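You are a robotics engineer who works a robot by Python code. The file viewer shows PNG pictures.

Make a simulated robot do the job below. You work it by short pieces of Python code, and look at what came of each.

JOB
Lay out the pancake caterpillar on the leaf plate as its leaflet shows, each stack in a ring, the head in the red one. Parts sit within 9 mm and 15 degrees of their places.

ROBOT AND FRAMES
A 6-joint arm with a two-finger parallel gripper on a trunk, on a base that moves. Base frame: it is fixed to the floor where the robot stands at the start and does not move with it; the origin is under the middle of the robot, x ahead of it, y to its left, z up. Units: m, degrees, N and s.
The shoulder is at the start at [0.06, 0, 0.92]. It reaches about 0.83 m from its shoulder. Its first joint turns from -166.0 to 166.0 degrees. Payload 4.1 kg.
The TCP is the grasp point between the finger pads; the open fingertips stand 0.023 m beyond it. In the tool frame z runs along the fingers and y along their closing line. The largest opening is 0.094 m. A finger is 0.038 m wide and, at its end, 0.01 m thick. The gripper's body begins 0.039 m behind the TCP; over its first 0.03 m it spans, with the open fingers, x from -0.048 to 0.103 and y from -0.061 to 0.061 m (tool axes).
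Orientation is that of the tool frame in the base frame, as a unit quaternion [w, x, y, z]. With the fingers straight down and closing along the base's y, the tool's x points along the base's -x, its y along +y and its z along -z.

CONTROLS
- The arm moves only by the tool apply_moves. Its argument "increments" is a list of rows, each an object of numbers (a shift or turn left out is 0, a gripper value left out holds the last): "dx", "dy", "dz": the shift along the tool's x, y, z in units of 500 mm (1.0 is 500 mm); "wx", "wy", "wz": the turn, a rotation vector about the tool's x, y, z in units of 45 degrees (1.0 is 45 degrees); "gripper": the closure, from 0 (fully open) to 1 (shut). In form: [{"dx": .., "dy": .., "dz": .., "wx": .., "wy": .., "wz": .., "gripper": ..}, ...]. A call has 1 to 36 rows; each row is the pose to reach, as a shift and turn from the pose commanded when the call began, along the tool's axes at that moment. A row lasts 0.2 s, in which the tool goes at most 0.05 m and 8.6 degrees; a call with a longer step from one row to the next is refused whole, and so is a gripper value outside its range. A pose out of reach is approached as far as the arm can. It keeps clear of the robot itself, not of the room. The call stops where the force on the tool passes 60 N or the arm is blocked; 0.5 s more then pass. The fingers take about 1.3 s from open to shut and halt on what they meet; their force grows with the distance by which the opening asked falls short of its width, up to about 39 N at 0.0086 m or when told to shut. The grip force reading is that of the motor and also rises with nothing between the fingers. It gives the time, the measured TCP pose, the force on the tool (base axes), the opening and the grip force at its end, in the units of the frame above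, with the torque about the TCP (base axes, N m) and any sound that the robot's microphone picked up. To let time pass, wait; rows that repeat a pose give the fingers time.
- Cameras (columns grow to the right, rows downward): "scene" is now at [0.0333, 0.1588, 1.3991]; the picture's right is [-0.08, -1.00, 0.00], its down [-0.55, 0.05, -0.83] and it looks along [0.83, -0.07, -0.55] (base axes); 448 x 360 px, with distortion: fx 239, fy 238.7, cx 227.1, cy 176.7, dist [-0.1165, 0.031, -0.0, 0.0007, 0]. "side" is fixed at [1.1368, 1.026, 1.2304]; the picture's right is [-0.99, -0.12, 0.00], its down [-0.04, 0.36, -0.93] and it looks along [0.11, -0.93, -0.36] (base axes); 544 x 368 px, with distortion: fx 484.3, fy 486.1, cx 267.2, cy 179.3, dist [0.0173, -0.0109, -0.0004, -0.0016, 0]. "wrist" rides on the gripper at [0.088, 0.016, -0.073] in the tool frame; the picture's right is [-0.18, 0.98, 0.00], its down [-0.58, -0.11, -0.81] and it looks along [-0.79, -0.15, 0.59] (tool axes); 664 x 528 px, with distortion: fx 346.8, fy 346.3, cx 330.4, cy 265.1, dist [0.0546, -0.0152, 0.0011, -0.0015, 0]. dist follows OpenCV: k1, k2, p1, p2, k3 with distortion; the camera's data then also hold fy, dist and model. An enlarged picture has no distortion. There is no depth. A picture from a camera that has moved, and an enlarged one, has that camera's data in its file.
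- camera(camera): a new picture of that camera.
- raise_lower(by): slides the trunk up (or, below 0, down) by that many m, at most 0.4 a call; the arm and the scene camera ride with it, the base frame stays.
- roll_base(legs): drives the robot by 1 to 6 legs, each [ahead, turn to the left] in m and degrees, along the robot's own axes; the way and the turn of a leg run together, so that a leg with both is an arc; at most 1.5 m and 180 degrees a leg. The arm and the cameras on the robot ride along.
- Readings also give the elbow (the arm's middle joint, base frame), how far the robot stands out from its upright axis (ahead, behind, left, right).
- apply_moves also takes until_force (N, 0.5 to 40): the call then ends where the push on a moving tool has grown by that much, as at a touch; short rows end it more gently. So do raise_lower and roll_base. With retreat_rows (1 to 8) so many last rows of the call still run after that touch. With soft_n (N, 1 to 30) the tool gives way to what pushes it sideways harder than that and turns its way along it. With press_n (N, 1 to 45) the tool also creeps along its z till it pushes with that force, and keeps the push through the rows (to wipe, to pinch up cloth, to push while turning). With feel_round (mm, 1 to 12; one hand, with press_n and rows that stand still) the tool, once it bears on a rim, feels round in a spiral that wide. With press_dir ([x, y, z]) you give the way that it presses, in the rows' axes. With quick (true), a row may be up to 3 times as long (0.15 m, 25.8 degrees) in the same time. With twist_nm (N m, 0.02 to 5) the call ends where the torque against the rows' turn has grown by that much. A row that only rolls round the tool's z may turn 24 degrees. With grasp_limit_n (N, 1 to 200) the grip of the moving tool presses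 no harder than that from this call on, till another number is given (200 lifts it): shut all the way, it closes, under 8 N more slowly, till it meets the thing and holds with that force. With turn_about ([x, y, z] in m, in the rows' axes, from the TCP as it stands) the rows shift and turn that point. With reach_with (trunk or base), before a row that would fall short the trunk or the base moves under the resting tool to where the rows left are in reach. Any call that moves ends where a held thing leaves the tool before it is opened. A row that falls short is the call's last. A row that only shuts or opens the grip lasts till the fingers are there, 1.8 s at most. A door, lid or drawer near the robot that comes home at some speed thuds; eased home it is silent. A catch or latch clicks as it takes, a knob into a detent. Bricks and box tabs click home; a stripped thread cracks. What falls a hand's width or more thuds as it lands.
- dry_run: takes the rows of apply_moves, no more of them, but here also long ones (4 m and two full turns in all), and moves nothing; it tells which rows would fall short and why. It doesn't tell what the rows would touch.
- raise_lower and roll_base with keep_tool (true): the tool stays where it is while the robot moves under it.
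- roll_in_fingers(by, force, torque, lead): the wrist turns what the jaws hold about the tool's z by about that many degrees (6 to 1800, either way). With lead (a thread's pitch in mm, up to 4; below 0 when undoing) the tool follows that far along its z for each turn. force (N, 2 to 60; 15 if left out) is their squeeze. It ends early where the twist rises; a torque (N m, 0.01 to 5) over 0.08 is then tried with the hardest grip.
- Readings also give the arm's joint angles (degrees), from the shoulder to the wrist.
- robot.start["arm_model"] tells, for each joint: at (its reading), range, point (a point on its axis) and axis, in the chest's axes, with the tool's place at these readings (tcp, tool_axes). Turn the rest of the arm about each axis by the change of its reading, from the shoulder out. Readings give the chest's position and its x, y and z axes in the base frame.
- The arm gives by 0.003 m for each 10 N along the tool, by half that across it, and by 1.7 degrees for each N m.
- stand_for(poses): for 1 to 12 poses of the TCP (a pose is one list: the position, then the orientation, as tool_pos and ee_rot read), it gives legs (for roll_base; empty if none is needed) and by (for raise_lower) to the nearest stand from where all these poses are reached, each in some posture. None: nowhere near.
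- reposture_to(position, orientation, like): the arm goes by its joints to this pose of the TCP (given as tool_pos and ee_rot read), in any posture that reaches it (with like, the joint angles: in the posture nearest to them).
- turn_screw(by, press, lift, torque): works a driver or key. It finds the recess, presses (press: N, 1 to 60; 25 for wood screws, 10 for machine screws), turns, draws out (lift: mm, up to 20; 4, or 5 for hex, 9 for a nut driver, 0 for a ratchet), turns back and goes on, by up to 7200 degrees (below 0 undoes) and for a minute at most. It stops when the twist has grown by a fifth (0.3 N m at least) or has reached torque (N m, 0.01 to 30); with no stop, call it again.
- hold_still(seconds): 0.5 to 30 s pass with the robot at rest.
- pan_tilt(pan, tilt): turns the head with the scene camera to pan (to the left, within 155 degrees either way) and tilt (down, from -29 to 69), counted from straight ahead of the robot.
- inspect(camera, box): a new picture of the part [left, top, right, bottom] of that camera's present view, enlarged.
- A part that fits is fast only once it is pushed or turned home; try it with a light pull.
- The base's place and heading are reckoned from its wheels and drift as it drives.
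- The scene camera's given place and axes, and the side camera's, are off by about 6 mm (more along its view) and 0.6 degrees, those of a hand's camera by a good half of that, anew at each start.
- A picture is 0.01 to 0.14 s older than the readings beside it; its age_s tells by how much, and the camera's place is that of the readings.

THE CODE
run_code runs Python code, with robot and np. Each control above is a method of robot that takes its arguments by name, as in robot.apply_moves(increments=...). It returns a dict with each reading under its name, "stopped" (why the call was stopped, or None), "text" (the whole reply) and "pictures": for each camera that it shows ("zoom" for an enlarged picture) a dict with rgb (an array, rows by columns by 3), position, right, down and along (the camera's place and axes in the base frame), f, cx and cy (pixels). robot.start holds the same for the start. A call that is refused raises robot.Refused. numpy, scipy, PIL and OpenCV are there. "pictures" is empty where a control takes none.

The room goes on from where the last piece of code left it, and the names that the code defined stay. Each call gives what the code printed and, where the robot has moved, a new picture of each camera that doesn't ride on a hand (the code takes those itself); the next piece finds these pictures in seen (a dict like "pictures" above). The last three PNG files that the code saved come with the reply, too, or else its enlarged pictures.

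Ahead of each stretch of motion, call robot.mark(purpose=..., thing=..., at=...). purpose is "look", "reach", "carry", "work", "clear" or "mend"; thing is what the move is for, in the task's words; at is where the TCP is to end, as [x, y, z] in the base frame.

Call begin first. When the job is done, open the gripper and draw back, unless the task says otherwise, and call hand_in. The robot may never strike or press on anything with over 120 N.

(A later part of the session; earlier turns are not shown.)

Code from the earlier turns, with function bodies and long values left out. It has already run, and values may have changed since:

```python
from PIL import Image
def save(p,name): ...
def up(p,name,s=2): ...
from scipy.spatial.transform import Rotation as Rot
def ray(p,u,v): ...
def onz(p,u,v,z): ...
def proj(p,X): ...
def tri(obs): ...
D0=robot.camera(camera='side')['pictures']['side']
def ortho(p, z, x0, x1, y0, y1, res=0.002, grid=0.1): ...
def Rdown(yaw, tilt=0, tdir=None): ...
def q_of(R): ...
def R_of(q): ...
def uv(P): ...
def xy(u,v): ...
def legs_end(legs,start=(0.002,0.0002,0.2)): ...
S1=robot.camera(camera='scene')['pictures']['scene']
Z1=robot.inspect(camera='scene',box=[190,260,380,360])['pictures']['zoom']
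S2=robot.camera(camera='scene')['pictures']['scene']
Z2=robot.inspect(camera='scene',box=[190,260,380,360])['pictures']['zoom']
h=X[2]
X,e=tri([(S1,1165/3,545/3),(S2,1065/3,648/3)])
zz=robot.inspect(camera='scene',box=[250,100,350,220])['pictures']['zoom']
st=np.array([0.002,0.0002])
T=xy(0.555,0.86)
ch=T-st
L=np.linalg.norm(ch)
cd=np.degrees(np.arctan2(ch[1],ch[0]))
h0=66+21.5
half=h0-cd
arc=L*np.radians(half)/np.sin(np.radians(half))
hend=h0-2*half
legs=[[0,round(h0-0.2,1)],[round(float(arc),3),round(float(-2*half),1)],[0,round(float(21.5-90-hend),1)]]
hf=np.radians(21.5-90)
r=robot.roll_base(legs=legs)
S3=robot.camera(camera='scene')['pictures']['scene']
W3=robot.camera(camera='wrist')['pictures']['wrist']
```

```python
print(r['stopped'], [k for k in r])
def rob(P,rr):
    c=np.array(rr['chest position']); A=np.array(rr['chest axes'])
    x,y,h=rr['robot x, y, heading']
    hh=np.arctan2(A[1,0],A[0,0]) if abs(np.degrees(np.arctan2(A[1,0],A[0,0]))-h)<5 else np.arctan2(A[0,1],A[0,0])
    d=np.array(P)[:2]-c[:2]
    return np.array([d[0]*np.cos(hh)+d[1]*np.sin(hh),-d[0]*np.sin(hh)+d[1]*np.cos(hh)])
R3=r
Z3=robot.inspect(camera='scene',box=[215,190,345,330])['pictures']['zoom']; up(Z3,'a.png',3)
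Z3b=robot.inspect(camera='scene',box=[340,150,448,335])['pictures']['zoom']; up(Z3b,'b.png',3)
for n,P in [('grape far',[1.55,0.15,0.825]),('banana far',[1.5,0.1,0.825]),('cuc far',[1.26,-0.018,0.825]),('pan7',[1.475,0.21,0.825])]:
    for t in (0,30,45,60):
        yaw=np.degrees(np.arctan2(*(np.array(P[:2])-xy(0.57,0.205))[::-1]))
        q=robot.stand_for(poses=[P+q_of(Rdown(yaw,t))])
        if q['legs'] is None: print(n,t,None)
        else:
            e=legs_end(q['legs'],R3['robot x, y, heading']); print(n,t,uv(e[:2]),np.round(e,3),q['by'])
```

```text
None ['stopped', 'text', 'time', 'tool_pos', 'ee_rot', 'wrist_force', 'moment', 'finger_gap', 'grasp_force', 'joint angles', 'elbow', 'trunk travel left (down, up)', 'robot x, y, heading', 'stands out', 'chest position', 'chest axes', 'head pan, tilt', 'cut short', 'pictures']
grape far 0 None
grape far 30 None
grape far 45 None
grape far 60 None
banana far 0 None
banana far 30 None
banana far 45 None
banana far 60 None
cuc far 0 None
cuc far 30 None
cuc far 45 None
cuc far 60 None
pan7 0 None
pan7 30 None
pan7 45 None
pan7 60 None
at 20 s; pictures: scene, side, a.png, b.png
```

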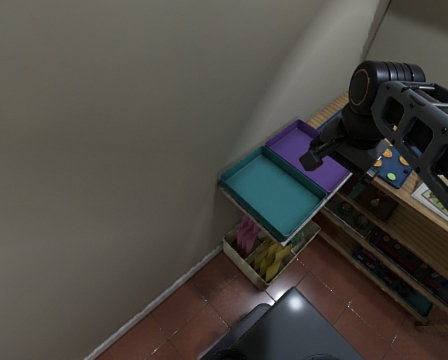

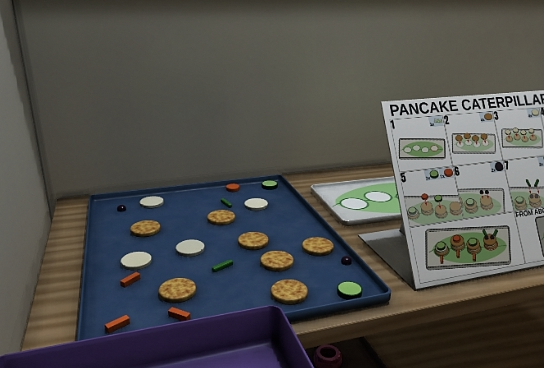

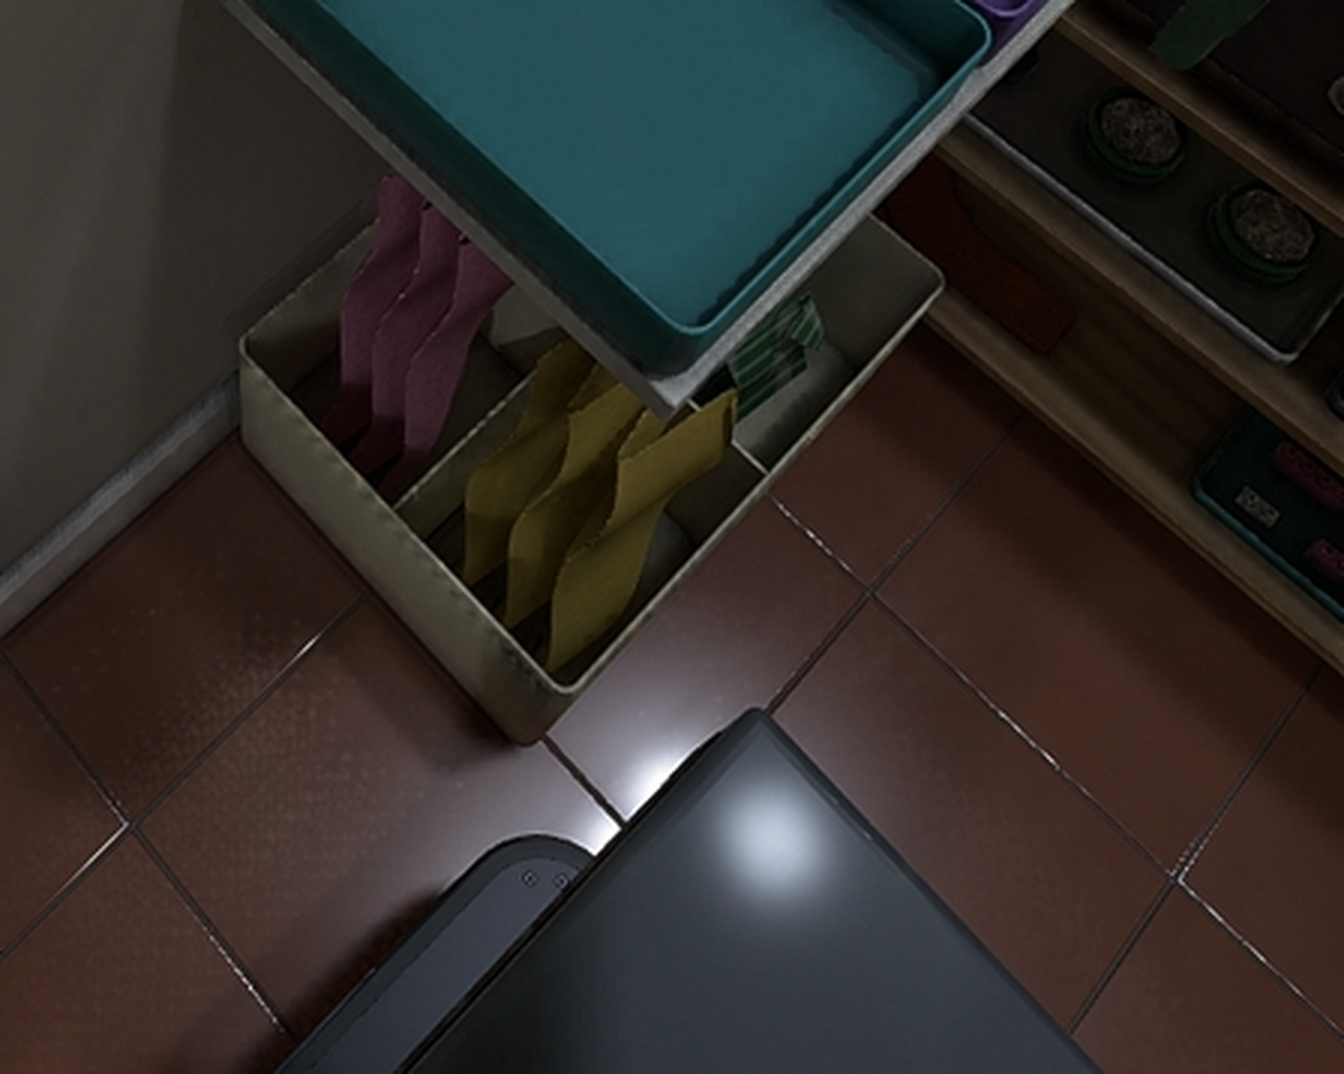

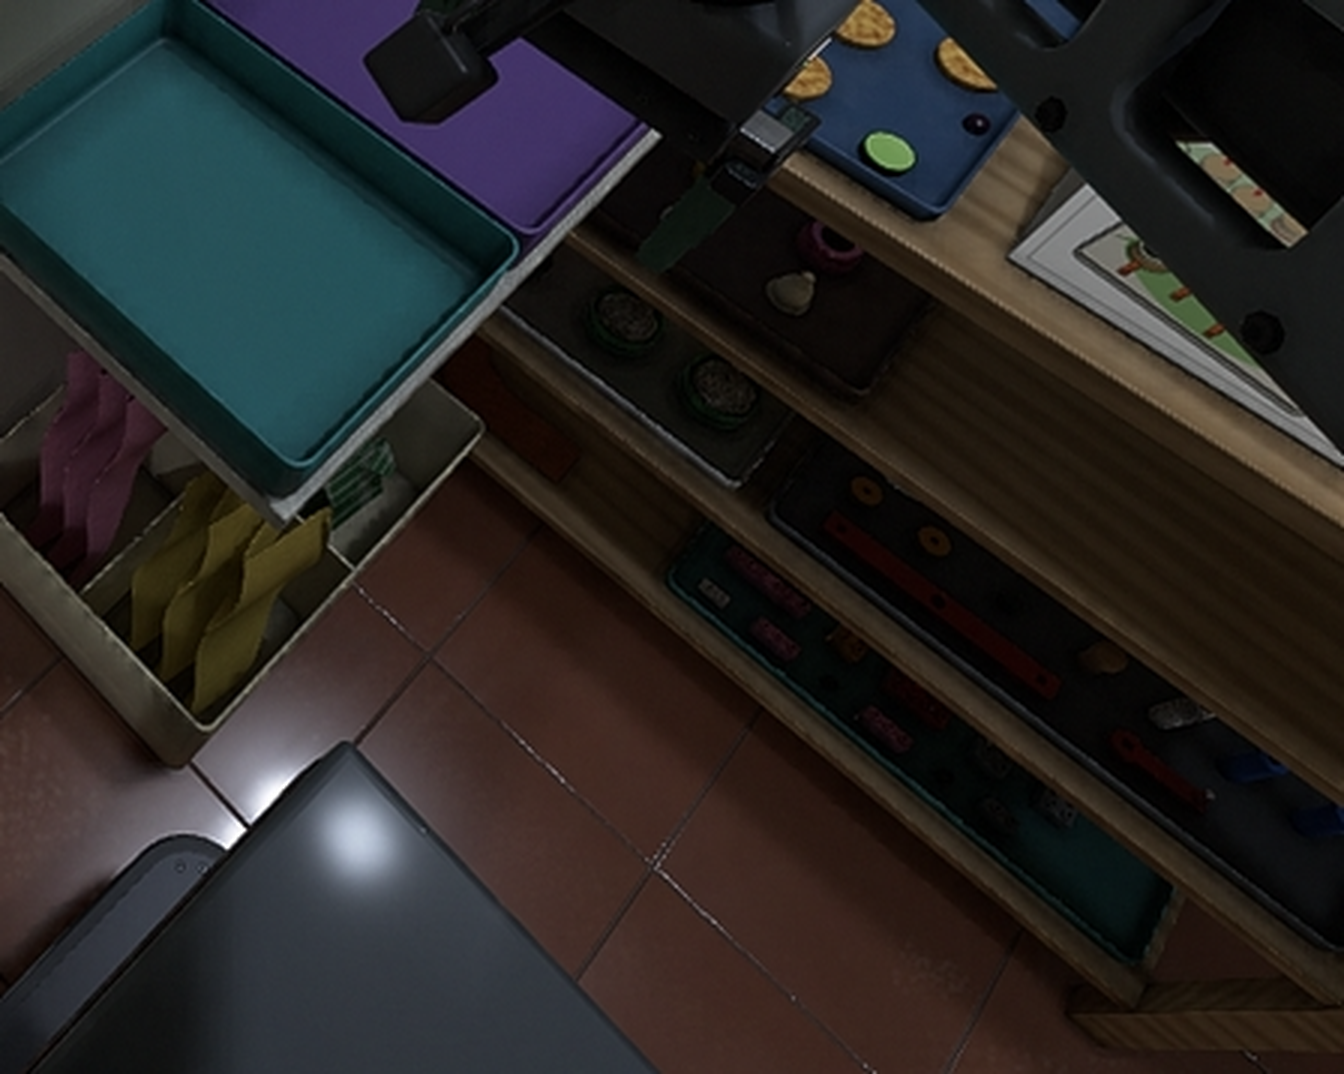

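```python
print('screw',rob(onz(Z3,530/3,878/3,0.2734),R3))
for n,px,z in [('base edge',(275,1072),0.2734),('base edge',(440,897),0.2734),('base c',(530,833),0.2734),('base f',(592,853),0.2734),
  ('bin bottom corner',(527,746),0.0),('bin top corner',(572,697),0.2145),('bin top mid',(770,473),0.2145),('bin top far',(944,285),0.2145),('bin top corner.19',(572,697),0.19),('bin far .19',(944,285),0.19),('bin top corner .24',(572,697),0.24),('bin far .24',(944,285),0.24),
  ('tile',(128,825),0),('tile',(870,594),0),('tile',(1175,879),0),('tile',(622,824),0),('shelf corner',(672,415),0.765)]:
    print(n,rob(onz(Z3,px[0]/3,px[1]/3,z),R3))
for n,px,z in [('table edge',(790,172),0.797),('table edge',(1343,520),0.797),('leg foot',(1072,1017),0),('leg foot',(1072,990),0),('cuc',(889,150),0.812),('leaflet BL',(1010,258),0.8),('lowshelf',(480,462),0.1),('lowshelf',(1135,1005),0.1),('lowshelf',(1135,1005),0.13),('lowshelf',(1135,1005),0.08)]:
    P=onz(Z3b,px[0]/3,px[1]/3,z); print(n,rob(P,R3),P)
def ortho_r(p,z,rr,a0,a1,b0,b1,res=0.001,grid=0.05,gain=1.0):
    c=np.array(rr['chest position']); A=np.array(rr['chest axes']); hh=np.arctan2(A[0,1],A[0,0])
    if abs(np.degrees(hh)-rr['robot x, y, heading'][2])>5: hh=-hh
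    Rz=Rot.from_euler('z',-hh).as_matrix()
    q=dict(p); q['position']=Rz@(np.array(p['position'])-np.array([c[0],c[1],0]))
    for k in ('right','down','along'): q[k]=Rz@np.array(p[k])
    q['rgb']=np.clip(p['rgb']*gain,0,255).astype(np.uint8)
    return ortho(q,z,a0,a1,b0,b1,res,grid)
Image.fromarray(ortho_r(Z3b,0.2145,R3,0.1,1.0,-0.6,0.5,gain=1.8)).save('a.png')
```

```text
screw [0.202  0.2018]
base edge [-0.0009  0.2304]
base edge [0.1475 0.2331]
base c [0.2212 0.221 ]
base f [0.2452 0.1851]
bin bottom corner [0.314  0.2682]
bin top corner [0.3198 0.2643]
bin top mid [0.5622 0.2777]
bin top far [0.8008 0.2863]
bin top corner.19 [0.3257 0.265 ]
bin far .19 [0.8152 0.2874]
bin top corner .24 [0.3137 0.2636]
bin far .24 [0.7858 0.2852]
tile [0.0169 0.44  ]
tile [0.6368 0.1579]
tile [ 0.6507 -0.1441]
tile [0.3327 0.1755]
shelf corner [0.3187 0.3066]
table edge [0.8139 0.2384] [1.1082 0.4725 0.797 ]
table edge [ 0.8359 -0.1369] [0.7702 0.308  0.797 ]
leg foot [ 0.8672 -0.5059] [0.4416 0.1372 0.    ]
leg foot [ 0.8914 -0.4955] [0.4605 0.1189 0.    ]
cuc [0.8758 0.1998] [1.0964 0.4006 0.812 ]
leaflet BL [0.864  0.0935] [0.9937 0.3706 0.8   ]
lowshelf [0.8305 0.2688] [1.1427 0.4689 0.1   ]
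lowshelf [ 0.8701 -0.4961] [0.4518 0.1384 0.1   ]
lowshelf [ 0.8524 -0.4816] [0.4583 0.1602 0.13  ]
lowshelf [ 0.8819 -0.5057] [0.4474 0.1238 0.08  ]
at 20 s; pictures: a.png
```

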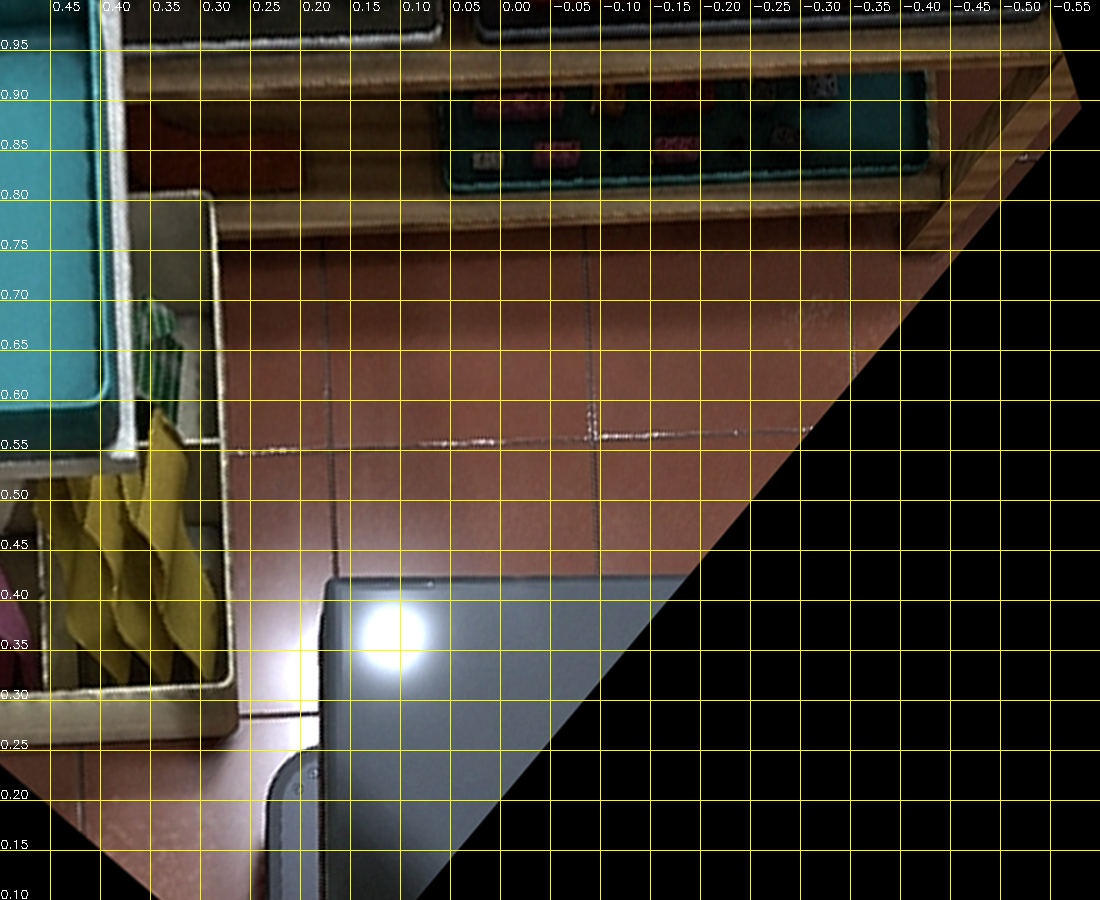

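```python
def rob2base(a,b,rr):
    c=np.array(rr['chest position']); A=np.array(rr['chest axes']); hh=np.arctan2(A[1,0],A[0,0])
    if abs(np.degrees(hh)-rr['robot x, y, heading'][2])>5: hh=-hh
    return np.array([c[0]+a*np.cos(hh)-b*np.sin(hh),c[1]+a*np.sin(hh)+b*np.cos(hh)])
e=rob2base(0.875,0.335,R3)
robot.mark(purpose='reach',thing='the parts on the tray',at=[float(e[0]),float(e[1]),1.24])
r=robot.roll_base(legs=[[0.14,3.4],[0.26,0.0]]); print(r['text']); R4=r
Z4=robot.inspect(camera='scene',box=[215,190,345,330])['pictures']['zoom']; up(Z4,'a.png',3)
Z4b=robot.inspect(camera='scene',box=[290,200,448,350])['pictures']['zoom']; up(Z4b,'b.png',3)
Image.fromarray(ortho_r(Z4,0.2145,R4,-0.1,0.7,-0.2,0.5,gain=1.8)).save('c.png')
W4=robot.camera(camera='wrist')['pictures']['wrist']
```

```text
time: 27.9
tool_pos: [1.0829, 0.7376, 1.2404]
ee_rot: [0.0, 0.53, 0.848, 0.0]
wrist_force: [-0.3, 0.5, 0.3]
moment: [-0.04, -0.02, 0.01]
finger_gap: 0.0938
grasp_force: 0.0
joint angles: [-48.1, 2.8, 0.0, 100.5, 0.0, 76.7, 48.1]
elbow: [0.7621, 0.8309, 1.4596]
trunk travel left (down, up): [-0.58, 0.01]
robot x, y, heading: [0.6777, 0.9034, -63.9]
stands out: [0.371, 0.257, 0.35, 0.268]
chest position: [0.6837, 0.8977, 1.1498]
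chest axes: [[0.4389, -0.8985, 0.0003], [0.8985, 0.4389, -0.0001], [-0.0001, 0.0003, 1.0]]
head pan, tilt: [49.9, 55.0]
stops so far: 1
stopped in leg 2: the robot was blocked (base on something outside, left, 0.08 m up); the commanded pose is now the measured one
at 28 s; pictures: scene, side, a.png, b.png, c.png
```

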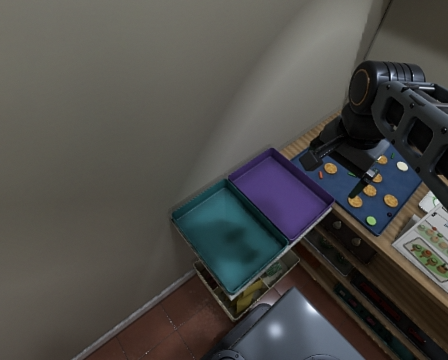

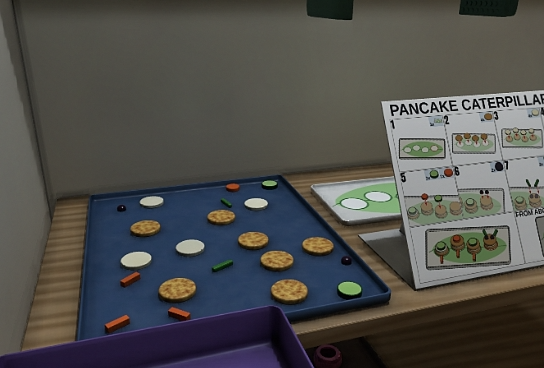

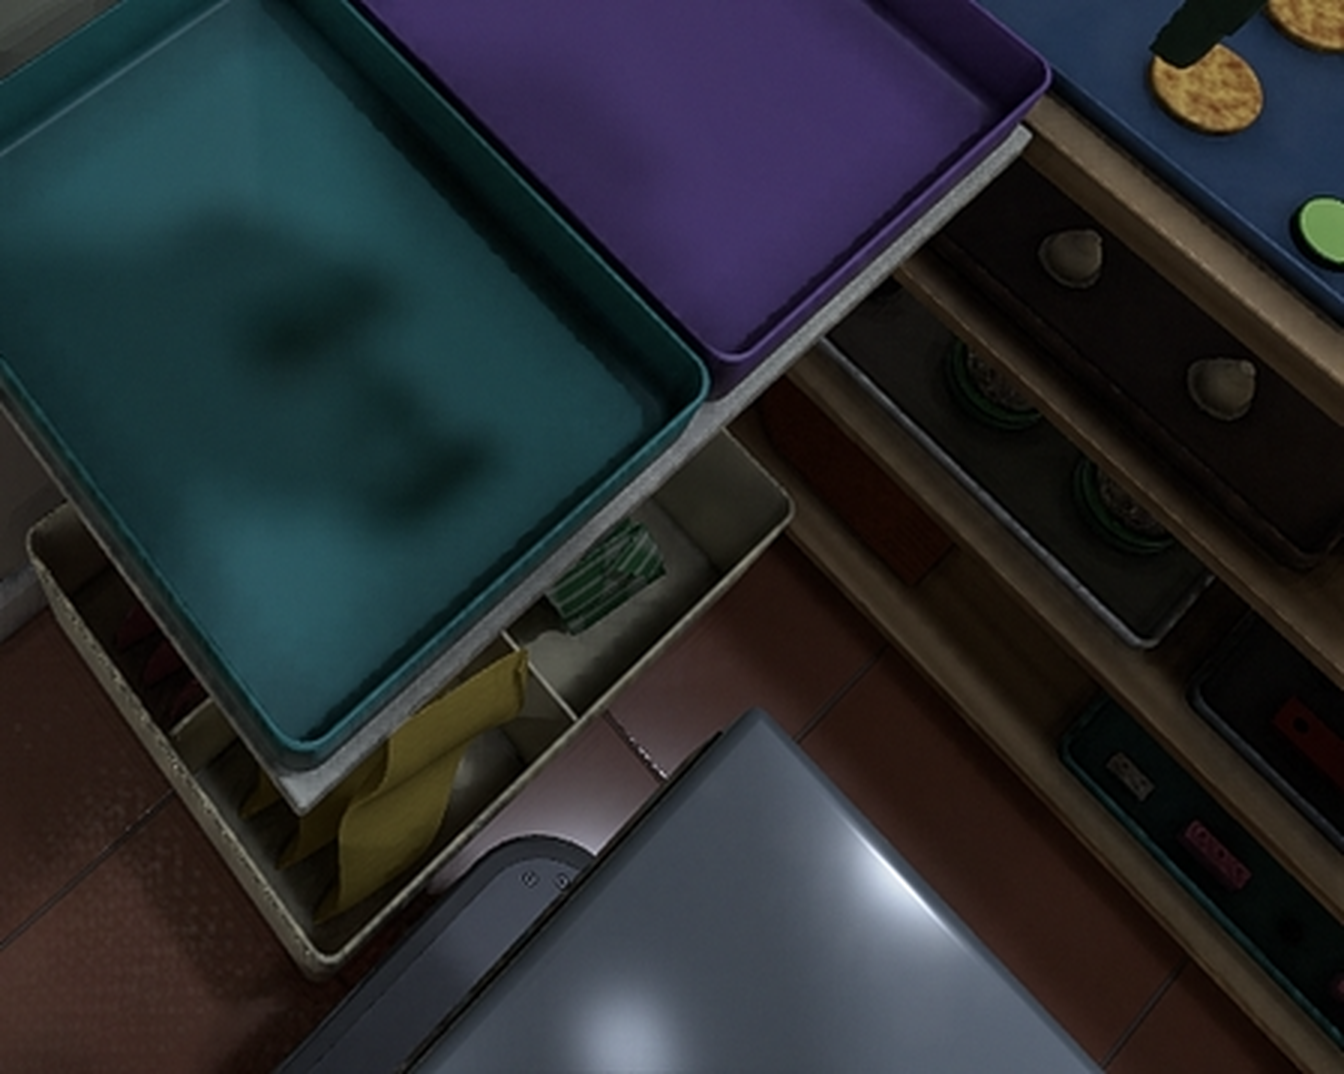

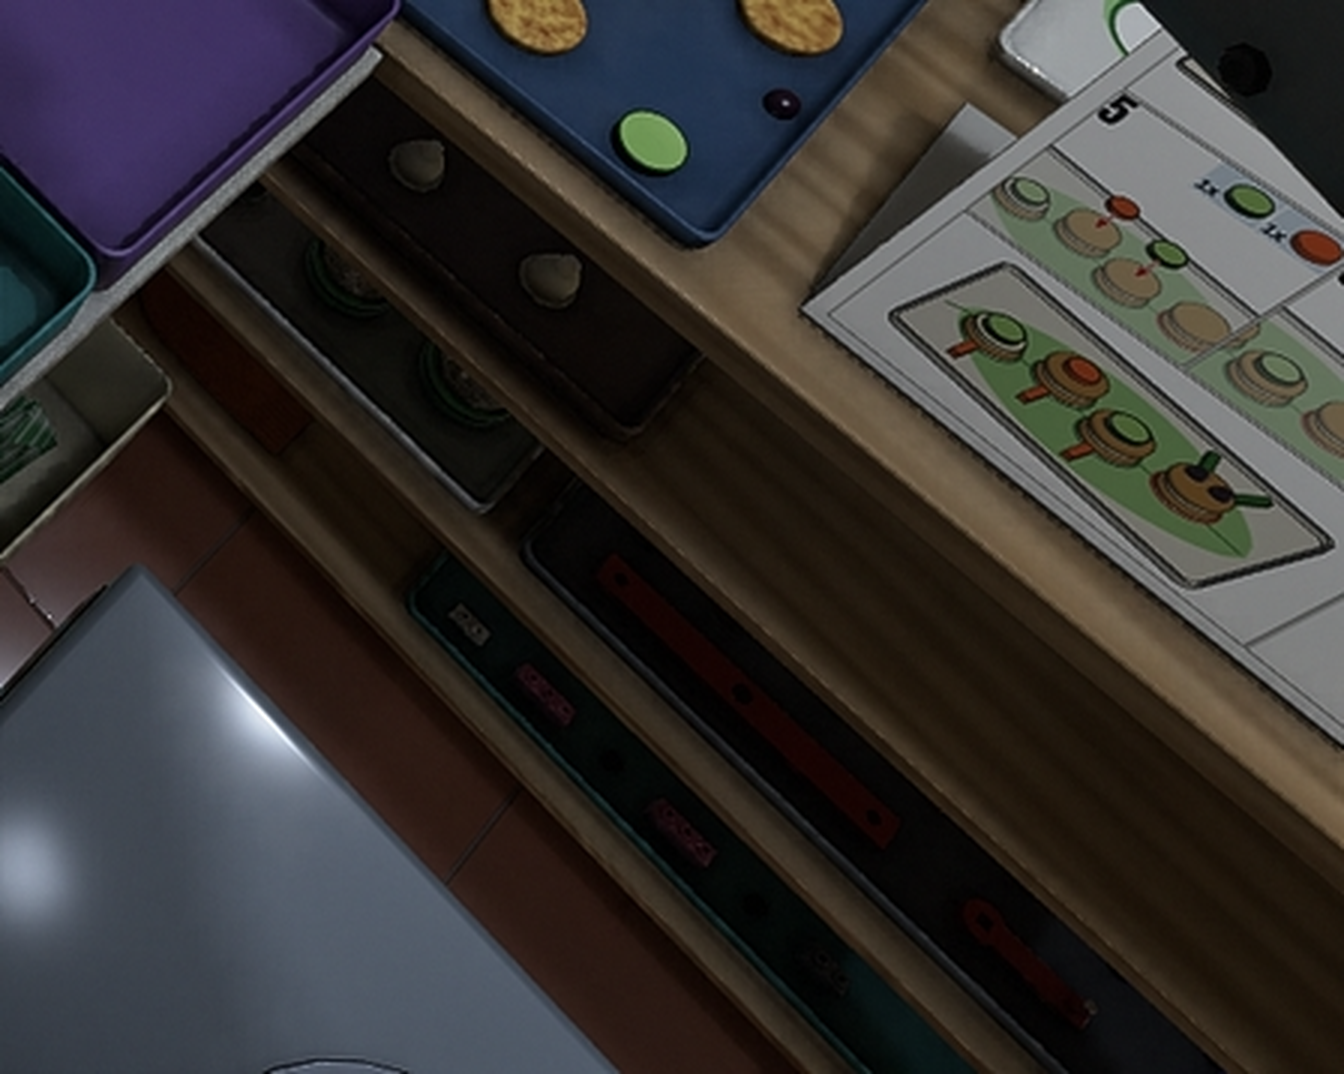

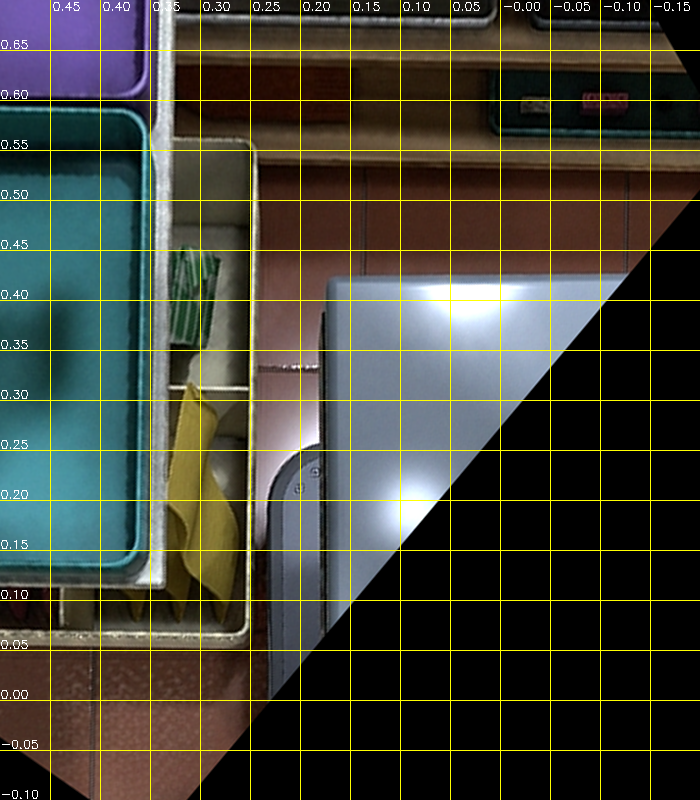

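```python
for n,px,z in [('bin top corner',(335,962),0.2145),('bin top mid',(582,724),0.2145),('bin top far',(793,520),0.2145),('shelf c',(305,812),0.765),('shelf far',(1031,140),0.765),('purple far corner',(1050,75),0.855)]:
    print(n,rob(onz(Z4,px[0]/3,px[1]/3,z),R4))
for n,px,z in [('table edge',(400,42),0.797),('table edge',(830,402),0.797),('table edge',(1343,830),0.797),('cuc',(653,141),0.812),('leaflet BL',(803,312),0.8),('tray corner',(705,243),0.815)]:
    P=onz(Z4b,px[0]/3,px[1]/3,z); print(n,rob(P,R4),P)
for z in (0.04,0.06,0.08,0.1,0.12,0.14):
    a=rob(onz(Z4b,165/3,415/3,z),R4); b=rob(onz(Z4b,850/3,1072/3,z),R4)
    c=rob(onz(Z3b,470/3,465/3,z),R4); d=rob(onz(Z3b,1135/3,1010/3,z),R4)
    print(z,a,b,c,d)
print(tri([(Z3,572/3,697/3),(Z4,335/3,962/3)]),tri([(Z3,944/3,285/3),(Z4,793/3,520/3)]))
Image.fromarray(ortho_r(S3,0.808,R4,0.4,1.3,-0.5,0.8,gain=1.3)).save('a.png')
S4=robot.camera(camera='scene')['pictures']['scene']
Z4c=robot.inspect(camera='scene',box=[270,100,448,260])['pictures']['zoom']
Image.fromarray(ortho_r(Z4c,0.808,R4,0.4,1.3,-0.5,0.8,gain=1.3)).save('a.png')
Image.fromarray(ortho_r(D0,0.808,R4,0.4,1.3,-0.5,0.8,gain=1.3)).save('b.png')
```

```text
bin top corner [0.0728 0.2513]
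bin top mid [0.3131 0.246 ]
bin top far [0.5487 0.2411]
shelf c [0.0661 0.2907]
shelf far [0.5832 0.2823]
purple far corner [0.5566 0.2916]
table edge [0.5787 0.28  ] [1.1893 0.5006 0.797 ]
table edge [0.5721 0.0128] [0.9463 0.3893 0.797 ]
table edge [ 0.5668 -0.2253] [0.73   0.2896 0.797 ]
cuc [0.6236 0.1504] [1.0925 0.4034 0.812 ]
leaflet BL [0.6042 0.0456] [0.9899 0.3748 0.8   ]
tray corner [0.5883 0.1013] [1.0329 0.4136 0.815 ]
0.04 [0.6018 0.2351] [ 0.6258 -0.4542] [0.6076 0.2306] [ 0.6095 -0.5741]
0.06 [0.5939 0.235 ] [ 0.6176 -0.4455] [0.5965 0.2306] [ 0.5983 -0.5638]
0.08 [0.5861 0.2348] [ 0.6094 -0.4368] [0.5854 0.2306] [ 0.5872 -0.5535]
0.1 [0.5782 0.2347] [ 0.6012 -0.4281] [0.5743 0.2306] [ 0.5761 -0.5431]
0.12 [0.5703 0.2346] [ 0.593  -0.4194] [0.5632 0.2306] [ 0.565  -0.5328]
0.14 [0.5624 0.2344] [ 0.5848 -0.4106] [0.5521 0.2306] [ 0.5539 -0.5225]
(array([0.9401, 0.9433, 0.236 ]), [np.float64(0.0004592911478331352), np.float64(0.00045929114783331055)]) (array([1.1327, 0.5293, 0.2653]), [np.float64(0.0012378275216164637), np.float64(0.0012378275216169067)])
at 28 s; pictures: a.png, b.png
```

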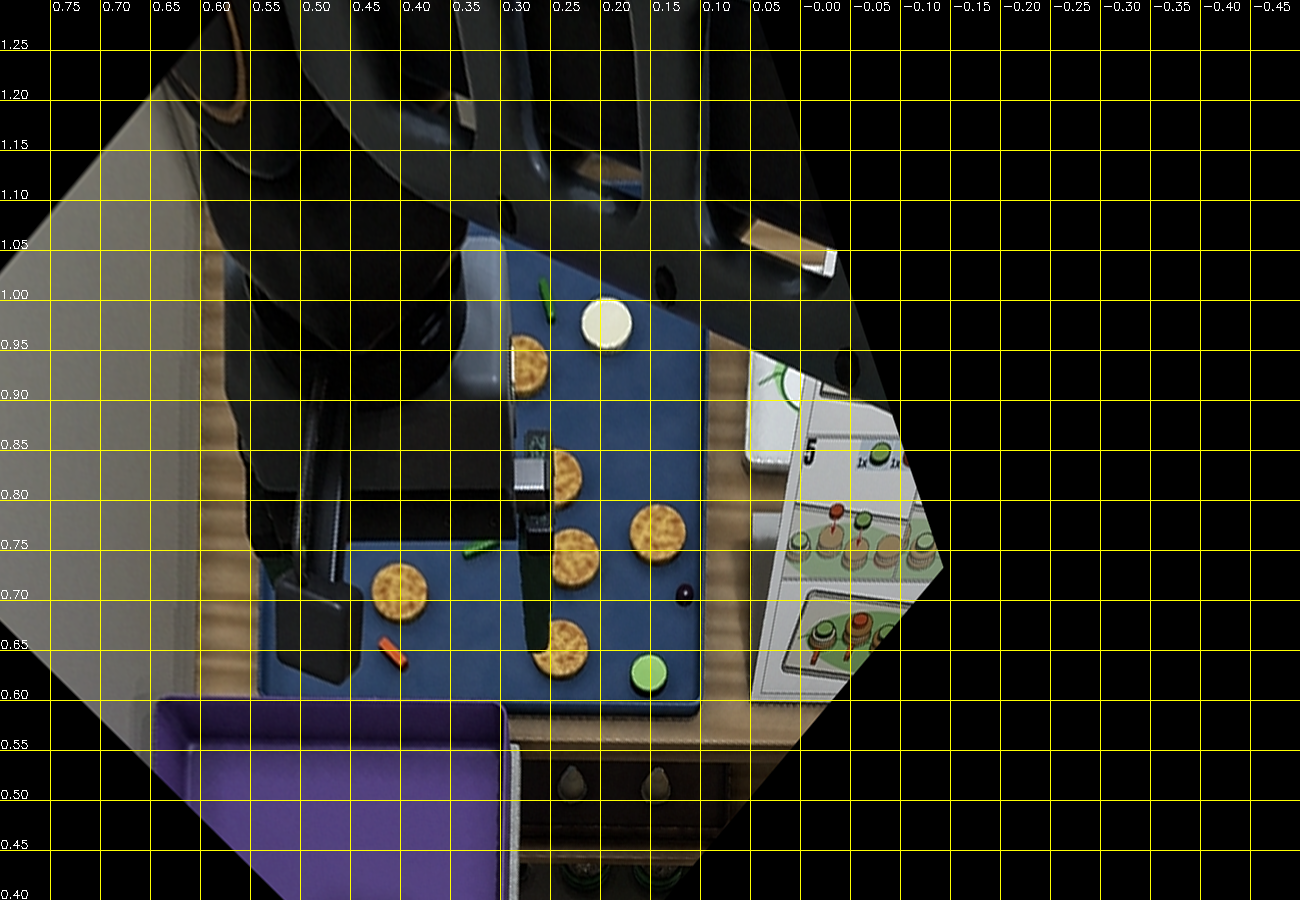

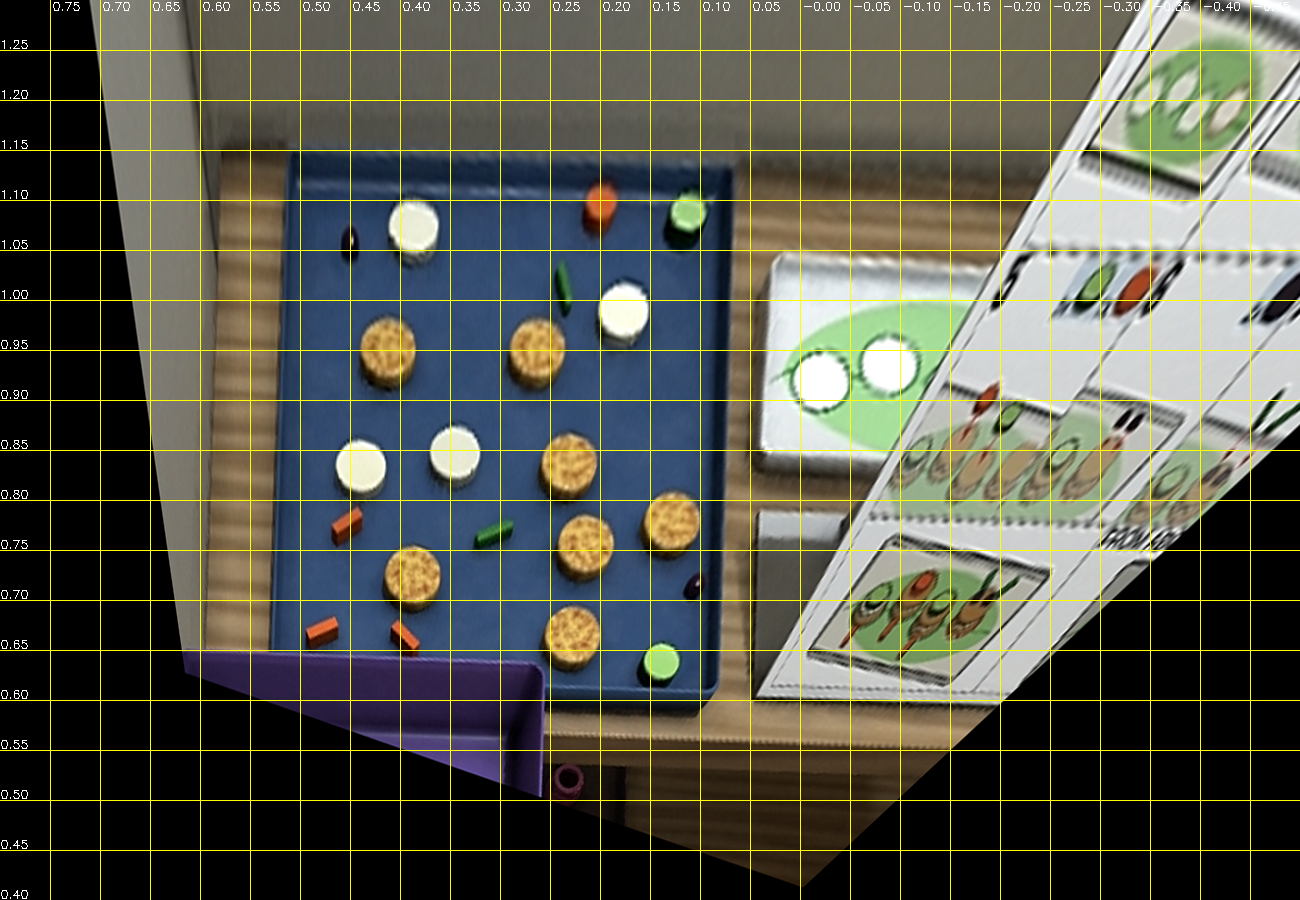

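```python
e=rob2base(0.20+0.32,-0.031+0.28,R4)
robot.mark(purpose='mend',thing='the stand beside the floor bin',at=[float(e[0]),float(e[1]),1.24])
r=robot.roll_base(legs=[[-0.15,0],[0.11,-14.0],[0.11,12.7],[0.16,0]]); print(r['text']); R5=r
print(rob(R5['chest position'],R4))
Z5=robot.inspect(camera='scene',box=[215,190,345,330])['pictures']['zoom']; up(Z5,'a.png',3)
Z5b=robot.inspect(camera='scene',box=[290,200,448,350])['pictures']['zoom']; up(Z5b,'b.png',3)
Image.fromarray(ortho_r(Z5,0.2145,R5,-0.1,0.7,-0.2,0.5,gain=1.8)).save('c.png')
W5=robot.camera(camera='wrist')['pictures']['wrist']
```

```text
time: 32.3
tool_pos: [1.1523, 0.513, 1.2409]
ee_rot: [0.001, 0.539, 0.842, 0.0]
wrist_force: [-1.1, 0.7, -0.1]
moment: [0.02, 0.0, 0.03]
finger_gap: 0.0938
grasp_force: 0.0
joint angles: [-48.1, 2.8, 0.0, 100.5, 0.0, 76.7, 48.1]
elbow: [0.8294, 0.6107, 1.4622]
trunk travel left (down, up): [-0.58, 0.01]
robot x, y, heading: [0.7548, 0.6809, -65.3]
stands out: [0.371, 0.263, 0.35, 0.268]
chest position: [0.7545, 0.6818, 1.1504]
chest axes: [[0.4183, -0.9083, 0.0003], [0.9083, 0.4183, -0.0001], [0.0, 0.0004, 1.0]]
head pan, tilt: [49.9, 55.0]
stops so far: 1
[ 0.2251 -0.0311]
at 32 s; pictures: scene, side, a.png, b.png, c.png
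```

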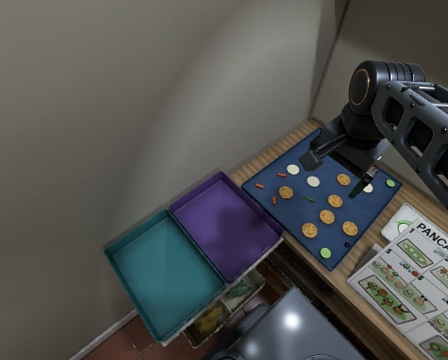

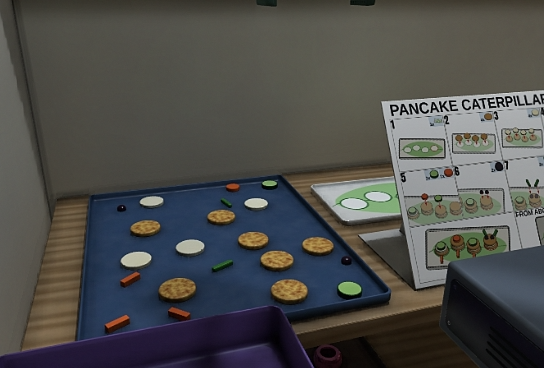

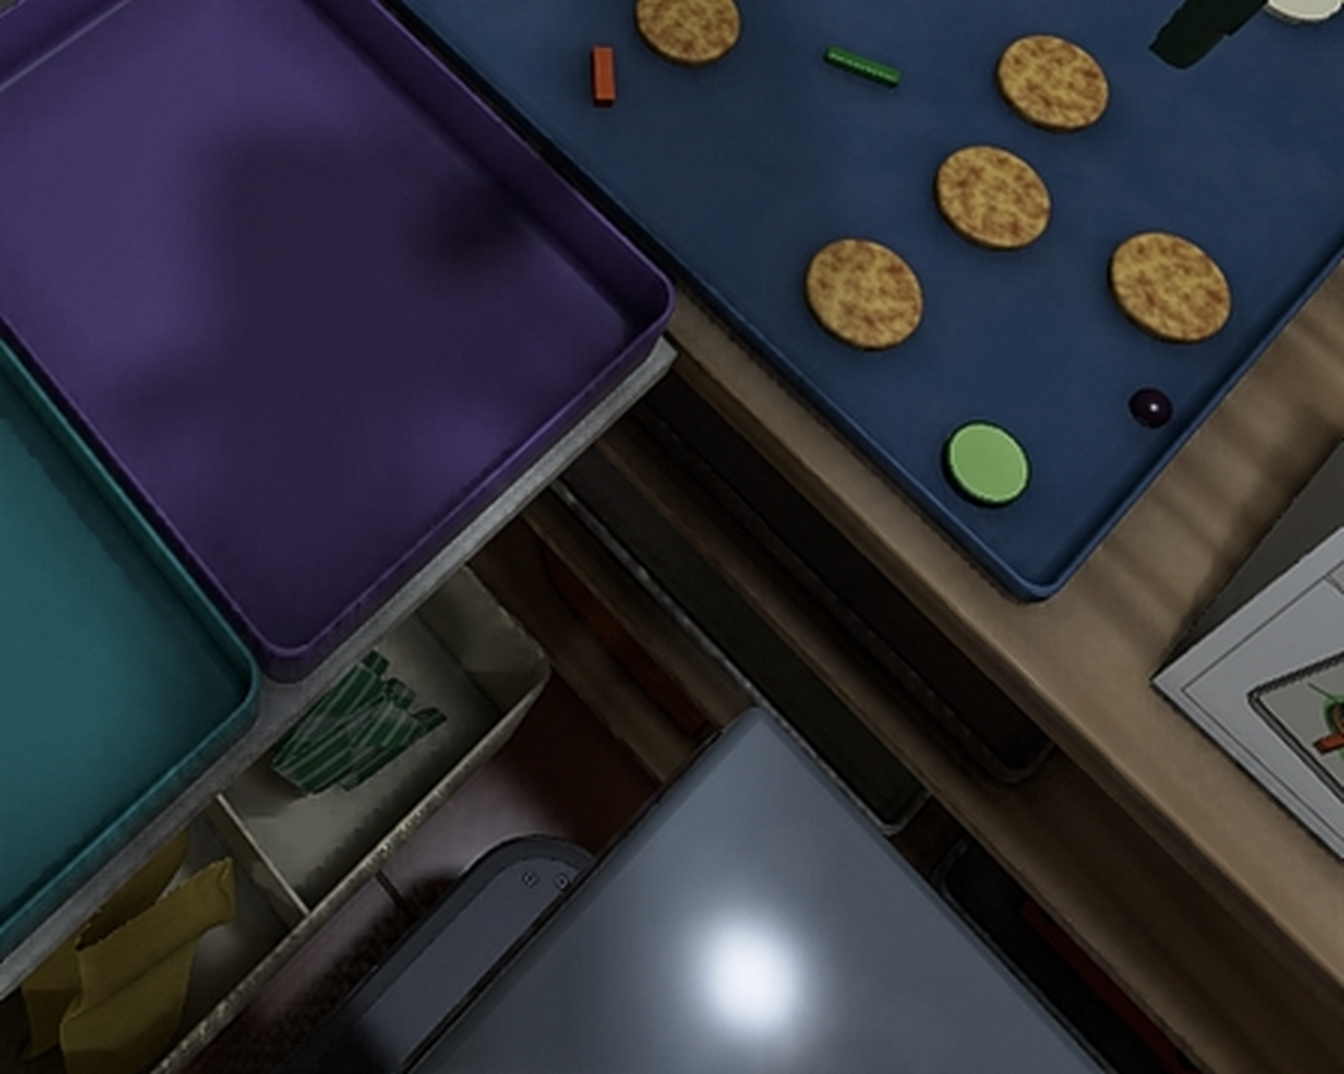

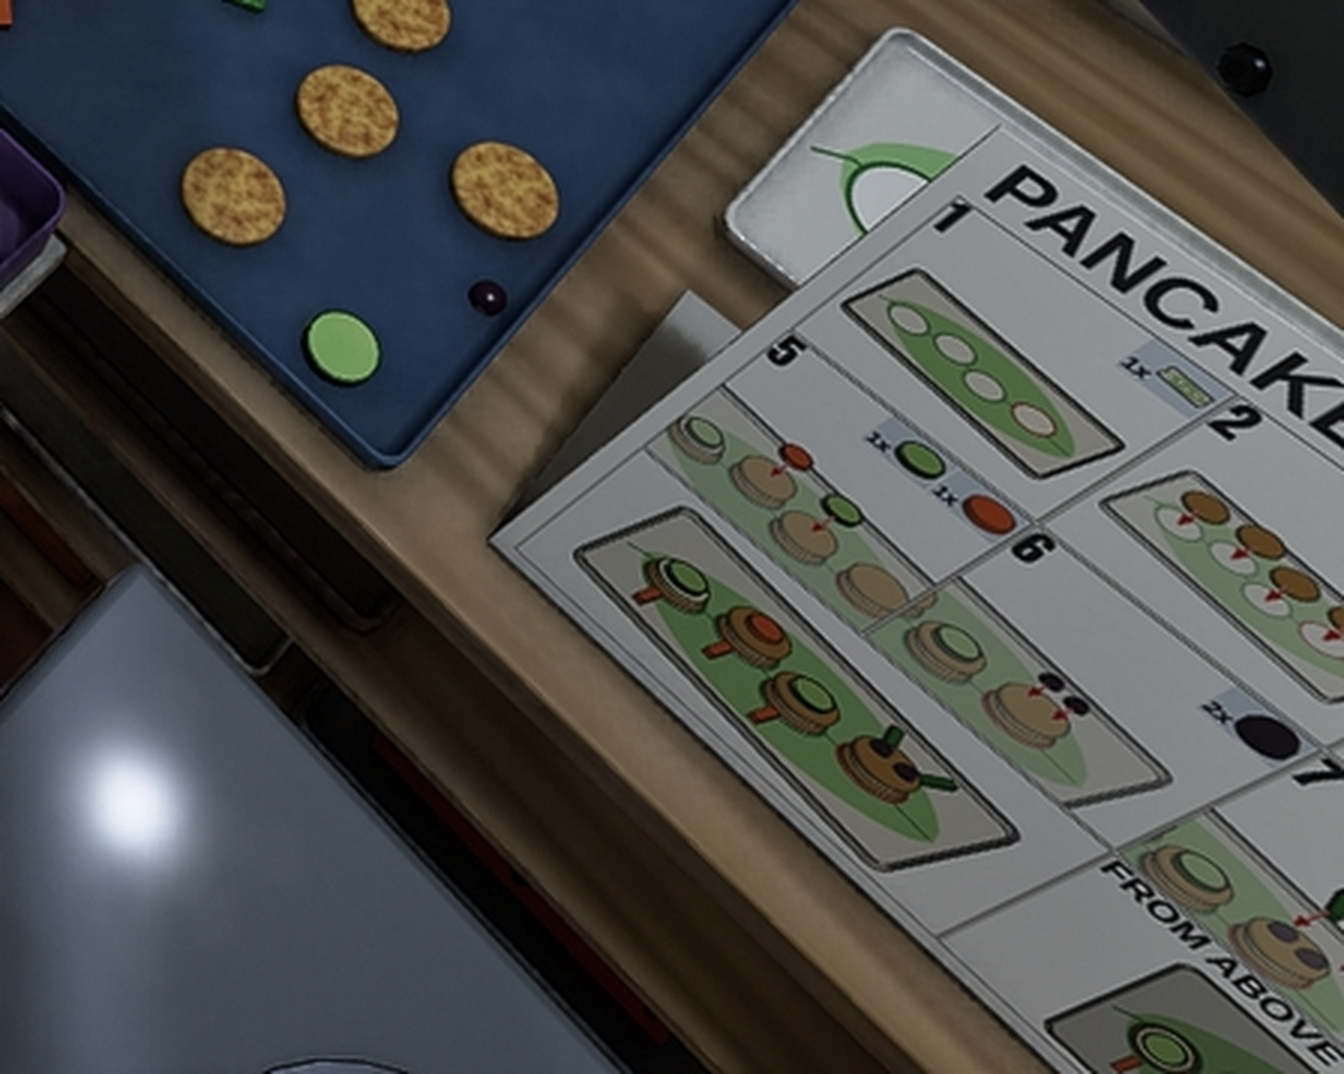

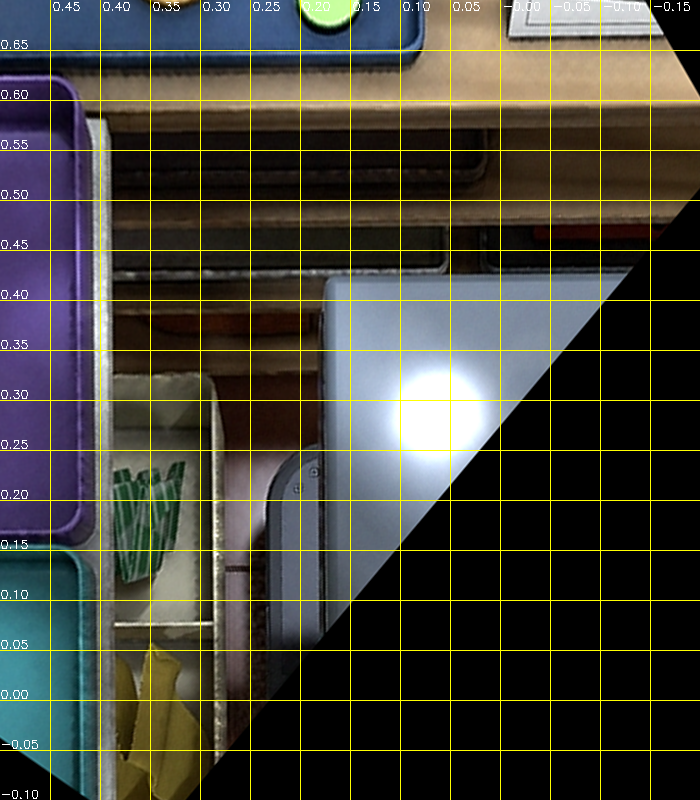

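```python
for n,px,z in [('table edge',(680,332),0.797),('table edge',(1343,975),0.797),('low',(560,680),0.08),('low',(660,782),0.08),('bin',(160,1072),0.2145),('bin',(305,920),0.2145),('bin',(548,675),0.2145)]:
    print(n,rob(onz(Z5,px[0]/3,px[1]/3,z),R5))
S5=robot.camera(camera='scene')['pictures']['scene']
Z5c=robot.inspect(camera='scene',box=[235,120,410,275])['pictures']['zoom']
e=rob2base(0.085+0.319,0.289,R5)
robot.mark(purpose='reach',thing='the parts on the tray',at=[float(e[0]),float(e[1]),1.24])
r=robot.roll_base(legs=[[0.085,0]]); print(r['text']); R6=r
Z6=robot.inspect(camera='scene',box=[215,190,345,330])['pictures']['zoom']; up(Z6,'b.png',2)
Z6c=robot.inspect(camera='scene',box=[225,130,410,295])['pictures']['zoom']
robot.mark(purpose='look',thing='the leaflet and the tray',at=[float(a) for a in r['tool_pos']])
r=robot.pan_tilt(pan=-5,tilt=58); R7=r
S7=robot.camera(camera='scene')['pictures']['scene']; up(S7,'a.png',3)
W7=robot.camera(camera='wrist')['pictures']['wrist']; up(W7,'c.png',2)
```

```text
table edge [0.3405 0.3292]
table edge [ 0.3431 -0.0217]
low [0.3549 0.284 ]
low [0.3619 0.1793]
bin [-0.0586  0.2809]
bin [0.0734 0.2847]
bin [0.318  0.2871]
time: 33.4
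tool_pos: [1.1863, 0.4381, 1.2415]
ee_rot: [0.0, 0.538, 0.843, 0.0]
wrist_force: [0.1, 0.5, 1.0]
moment: [0.02, 0.02, 0.0]
finger_gap: 0.0938
grasp_force: 0.1
joint angles: [-48.1, 2.8, 0.0, 100.5, 0.0, 76.7, 48.1]
elbow: [0.8637, 0.5343, 1.4571]
trunk travel left (down, up): [-0.58, 0.01]
robot x, y, heading: [0.79, 0.6061, -64.8]
stands out: [0.37, 0.259, 0.35, 0.268]
chest position: [0.7906, 0.6057, 1.1505]
chest axes: [[0.4213, -0.9069, 0.001], [0.9069, 0.4213, -0.0001], [-0.0003, 0.001, 1.0]]
head pan, tilt: [50.0, 55.0]
stops so far: 1
at 35 s; pictures: scene, side, b.png, a.png, c.png
```

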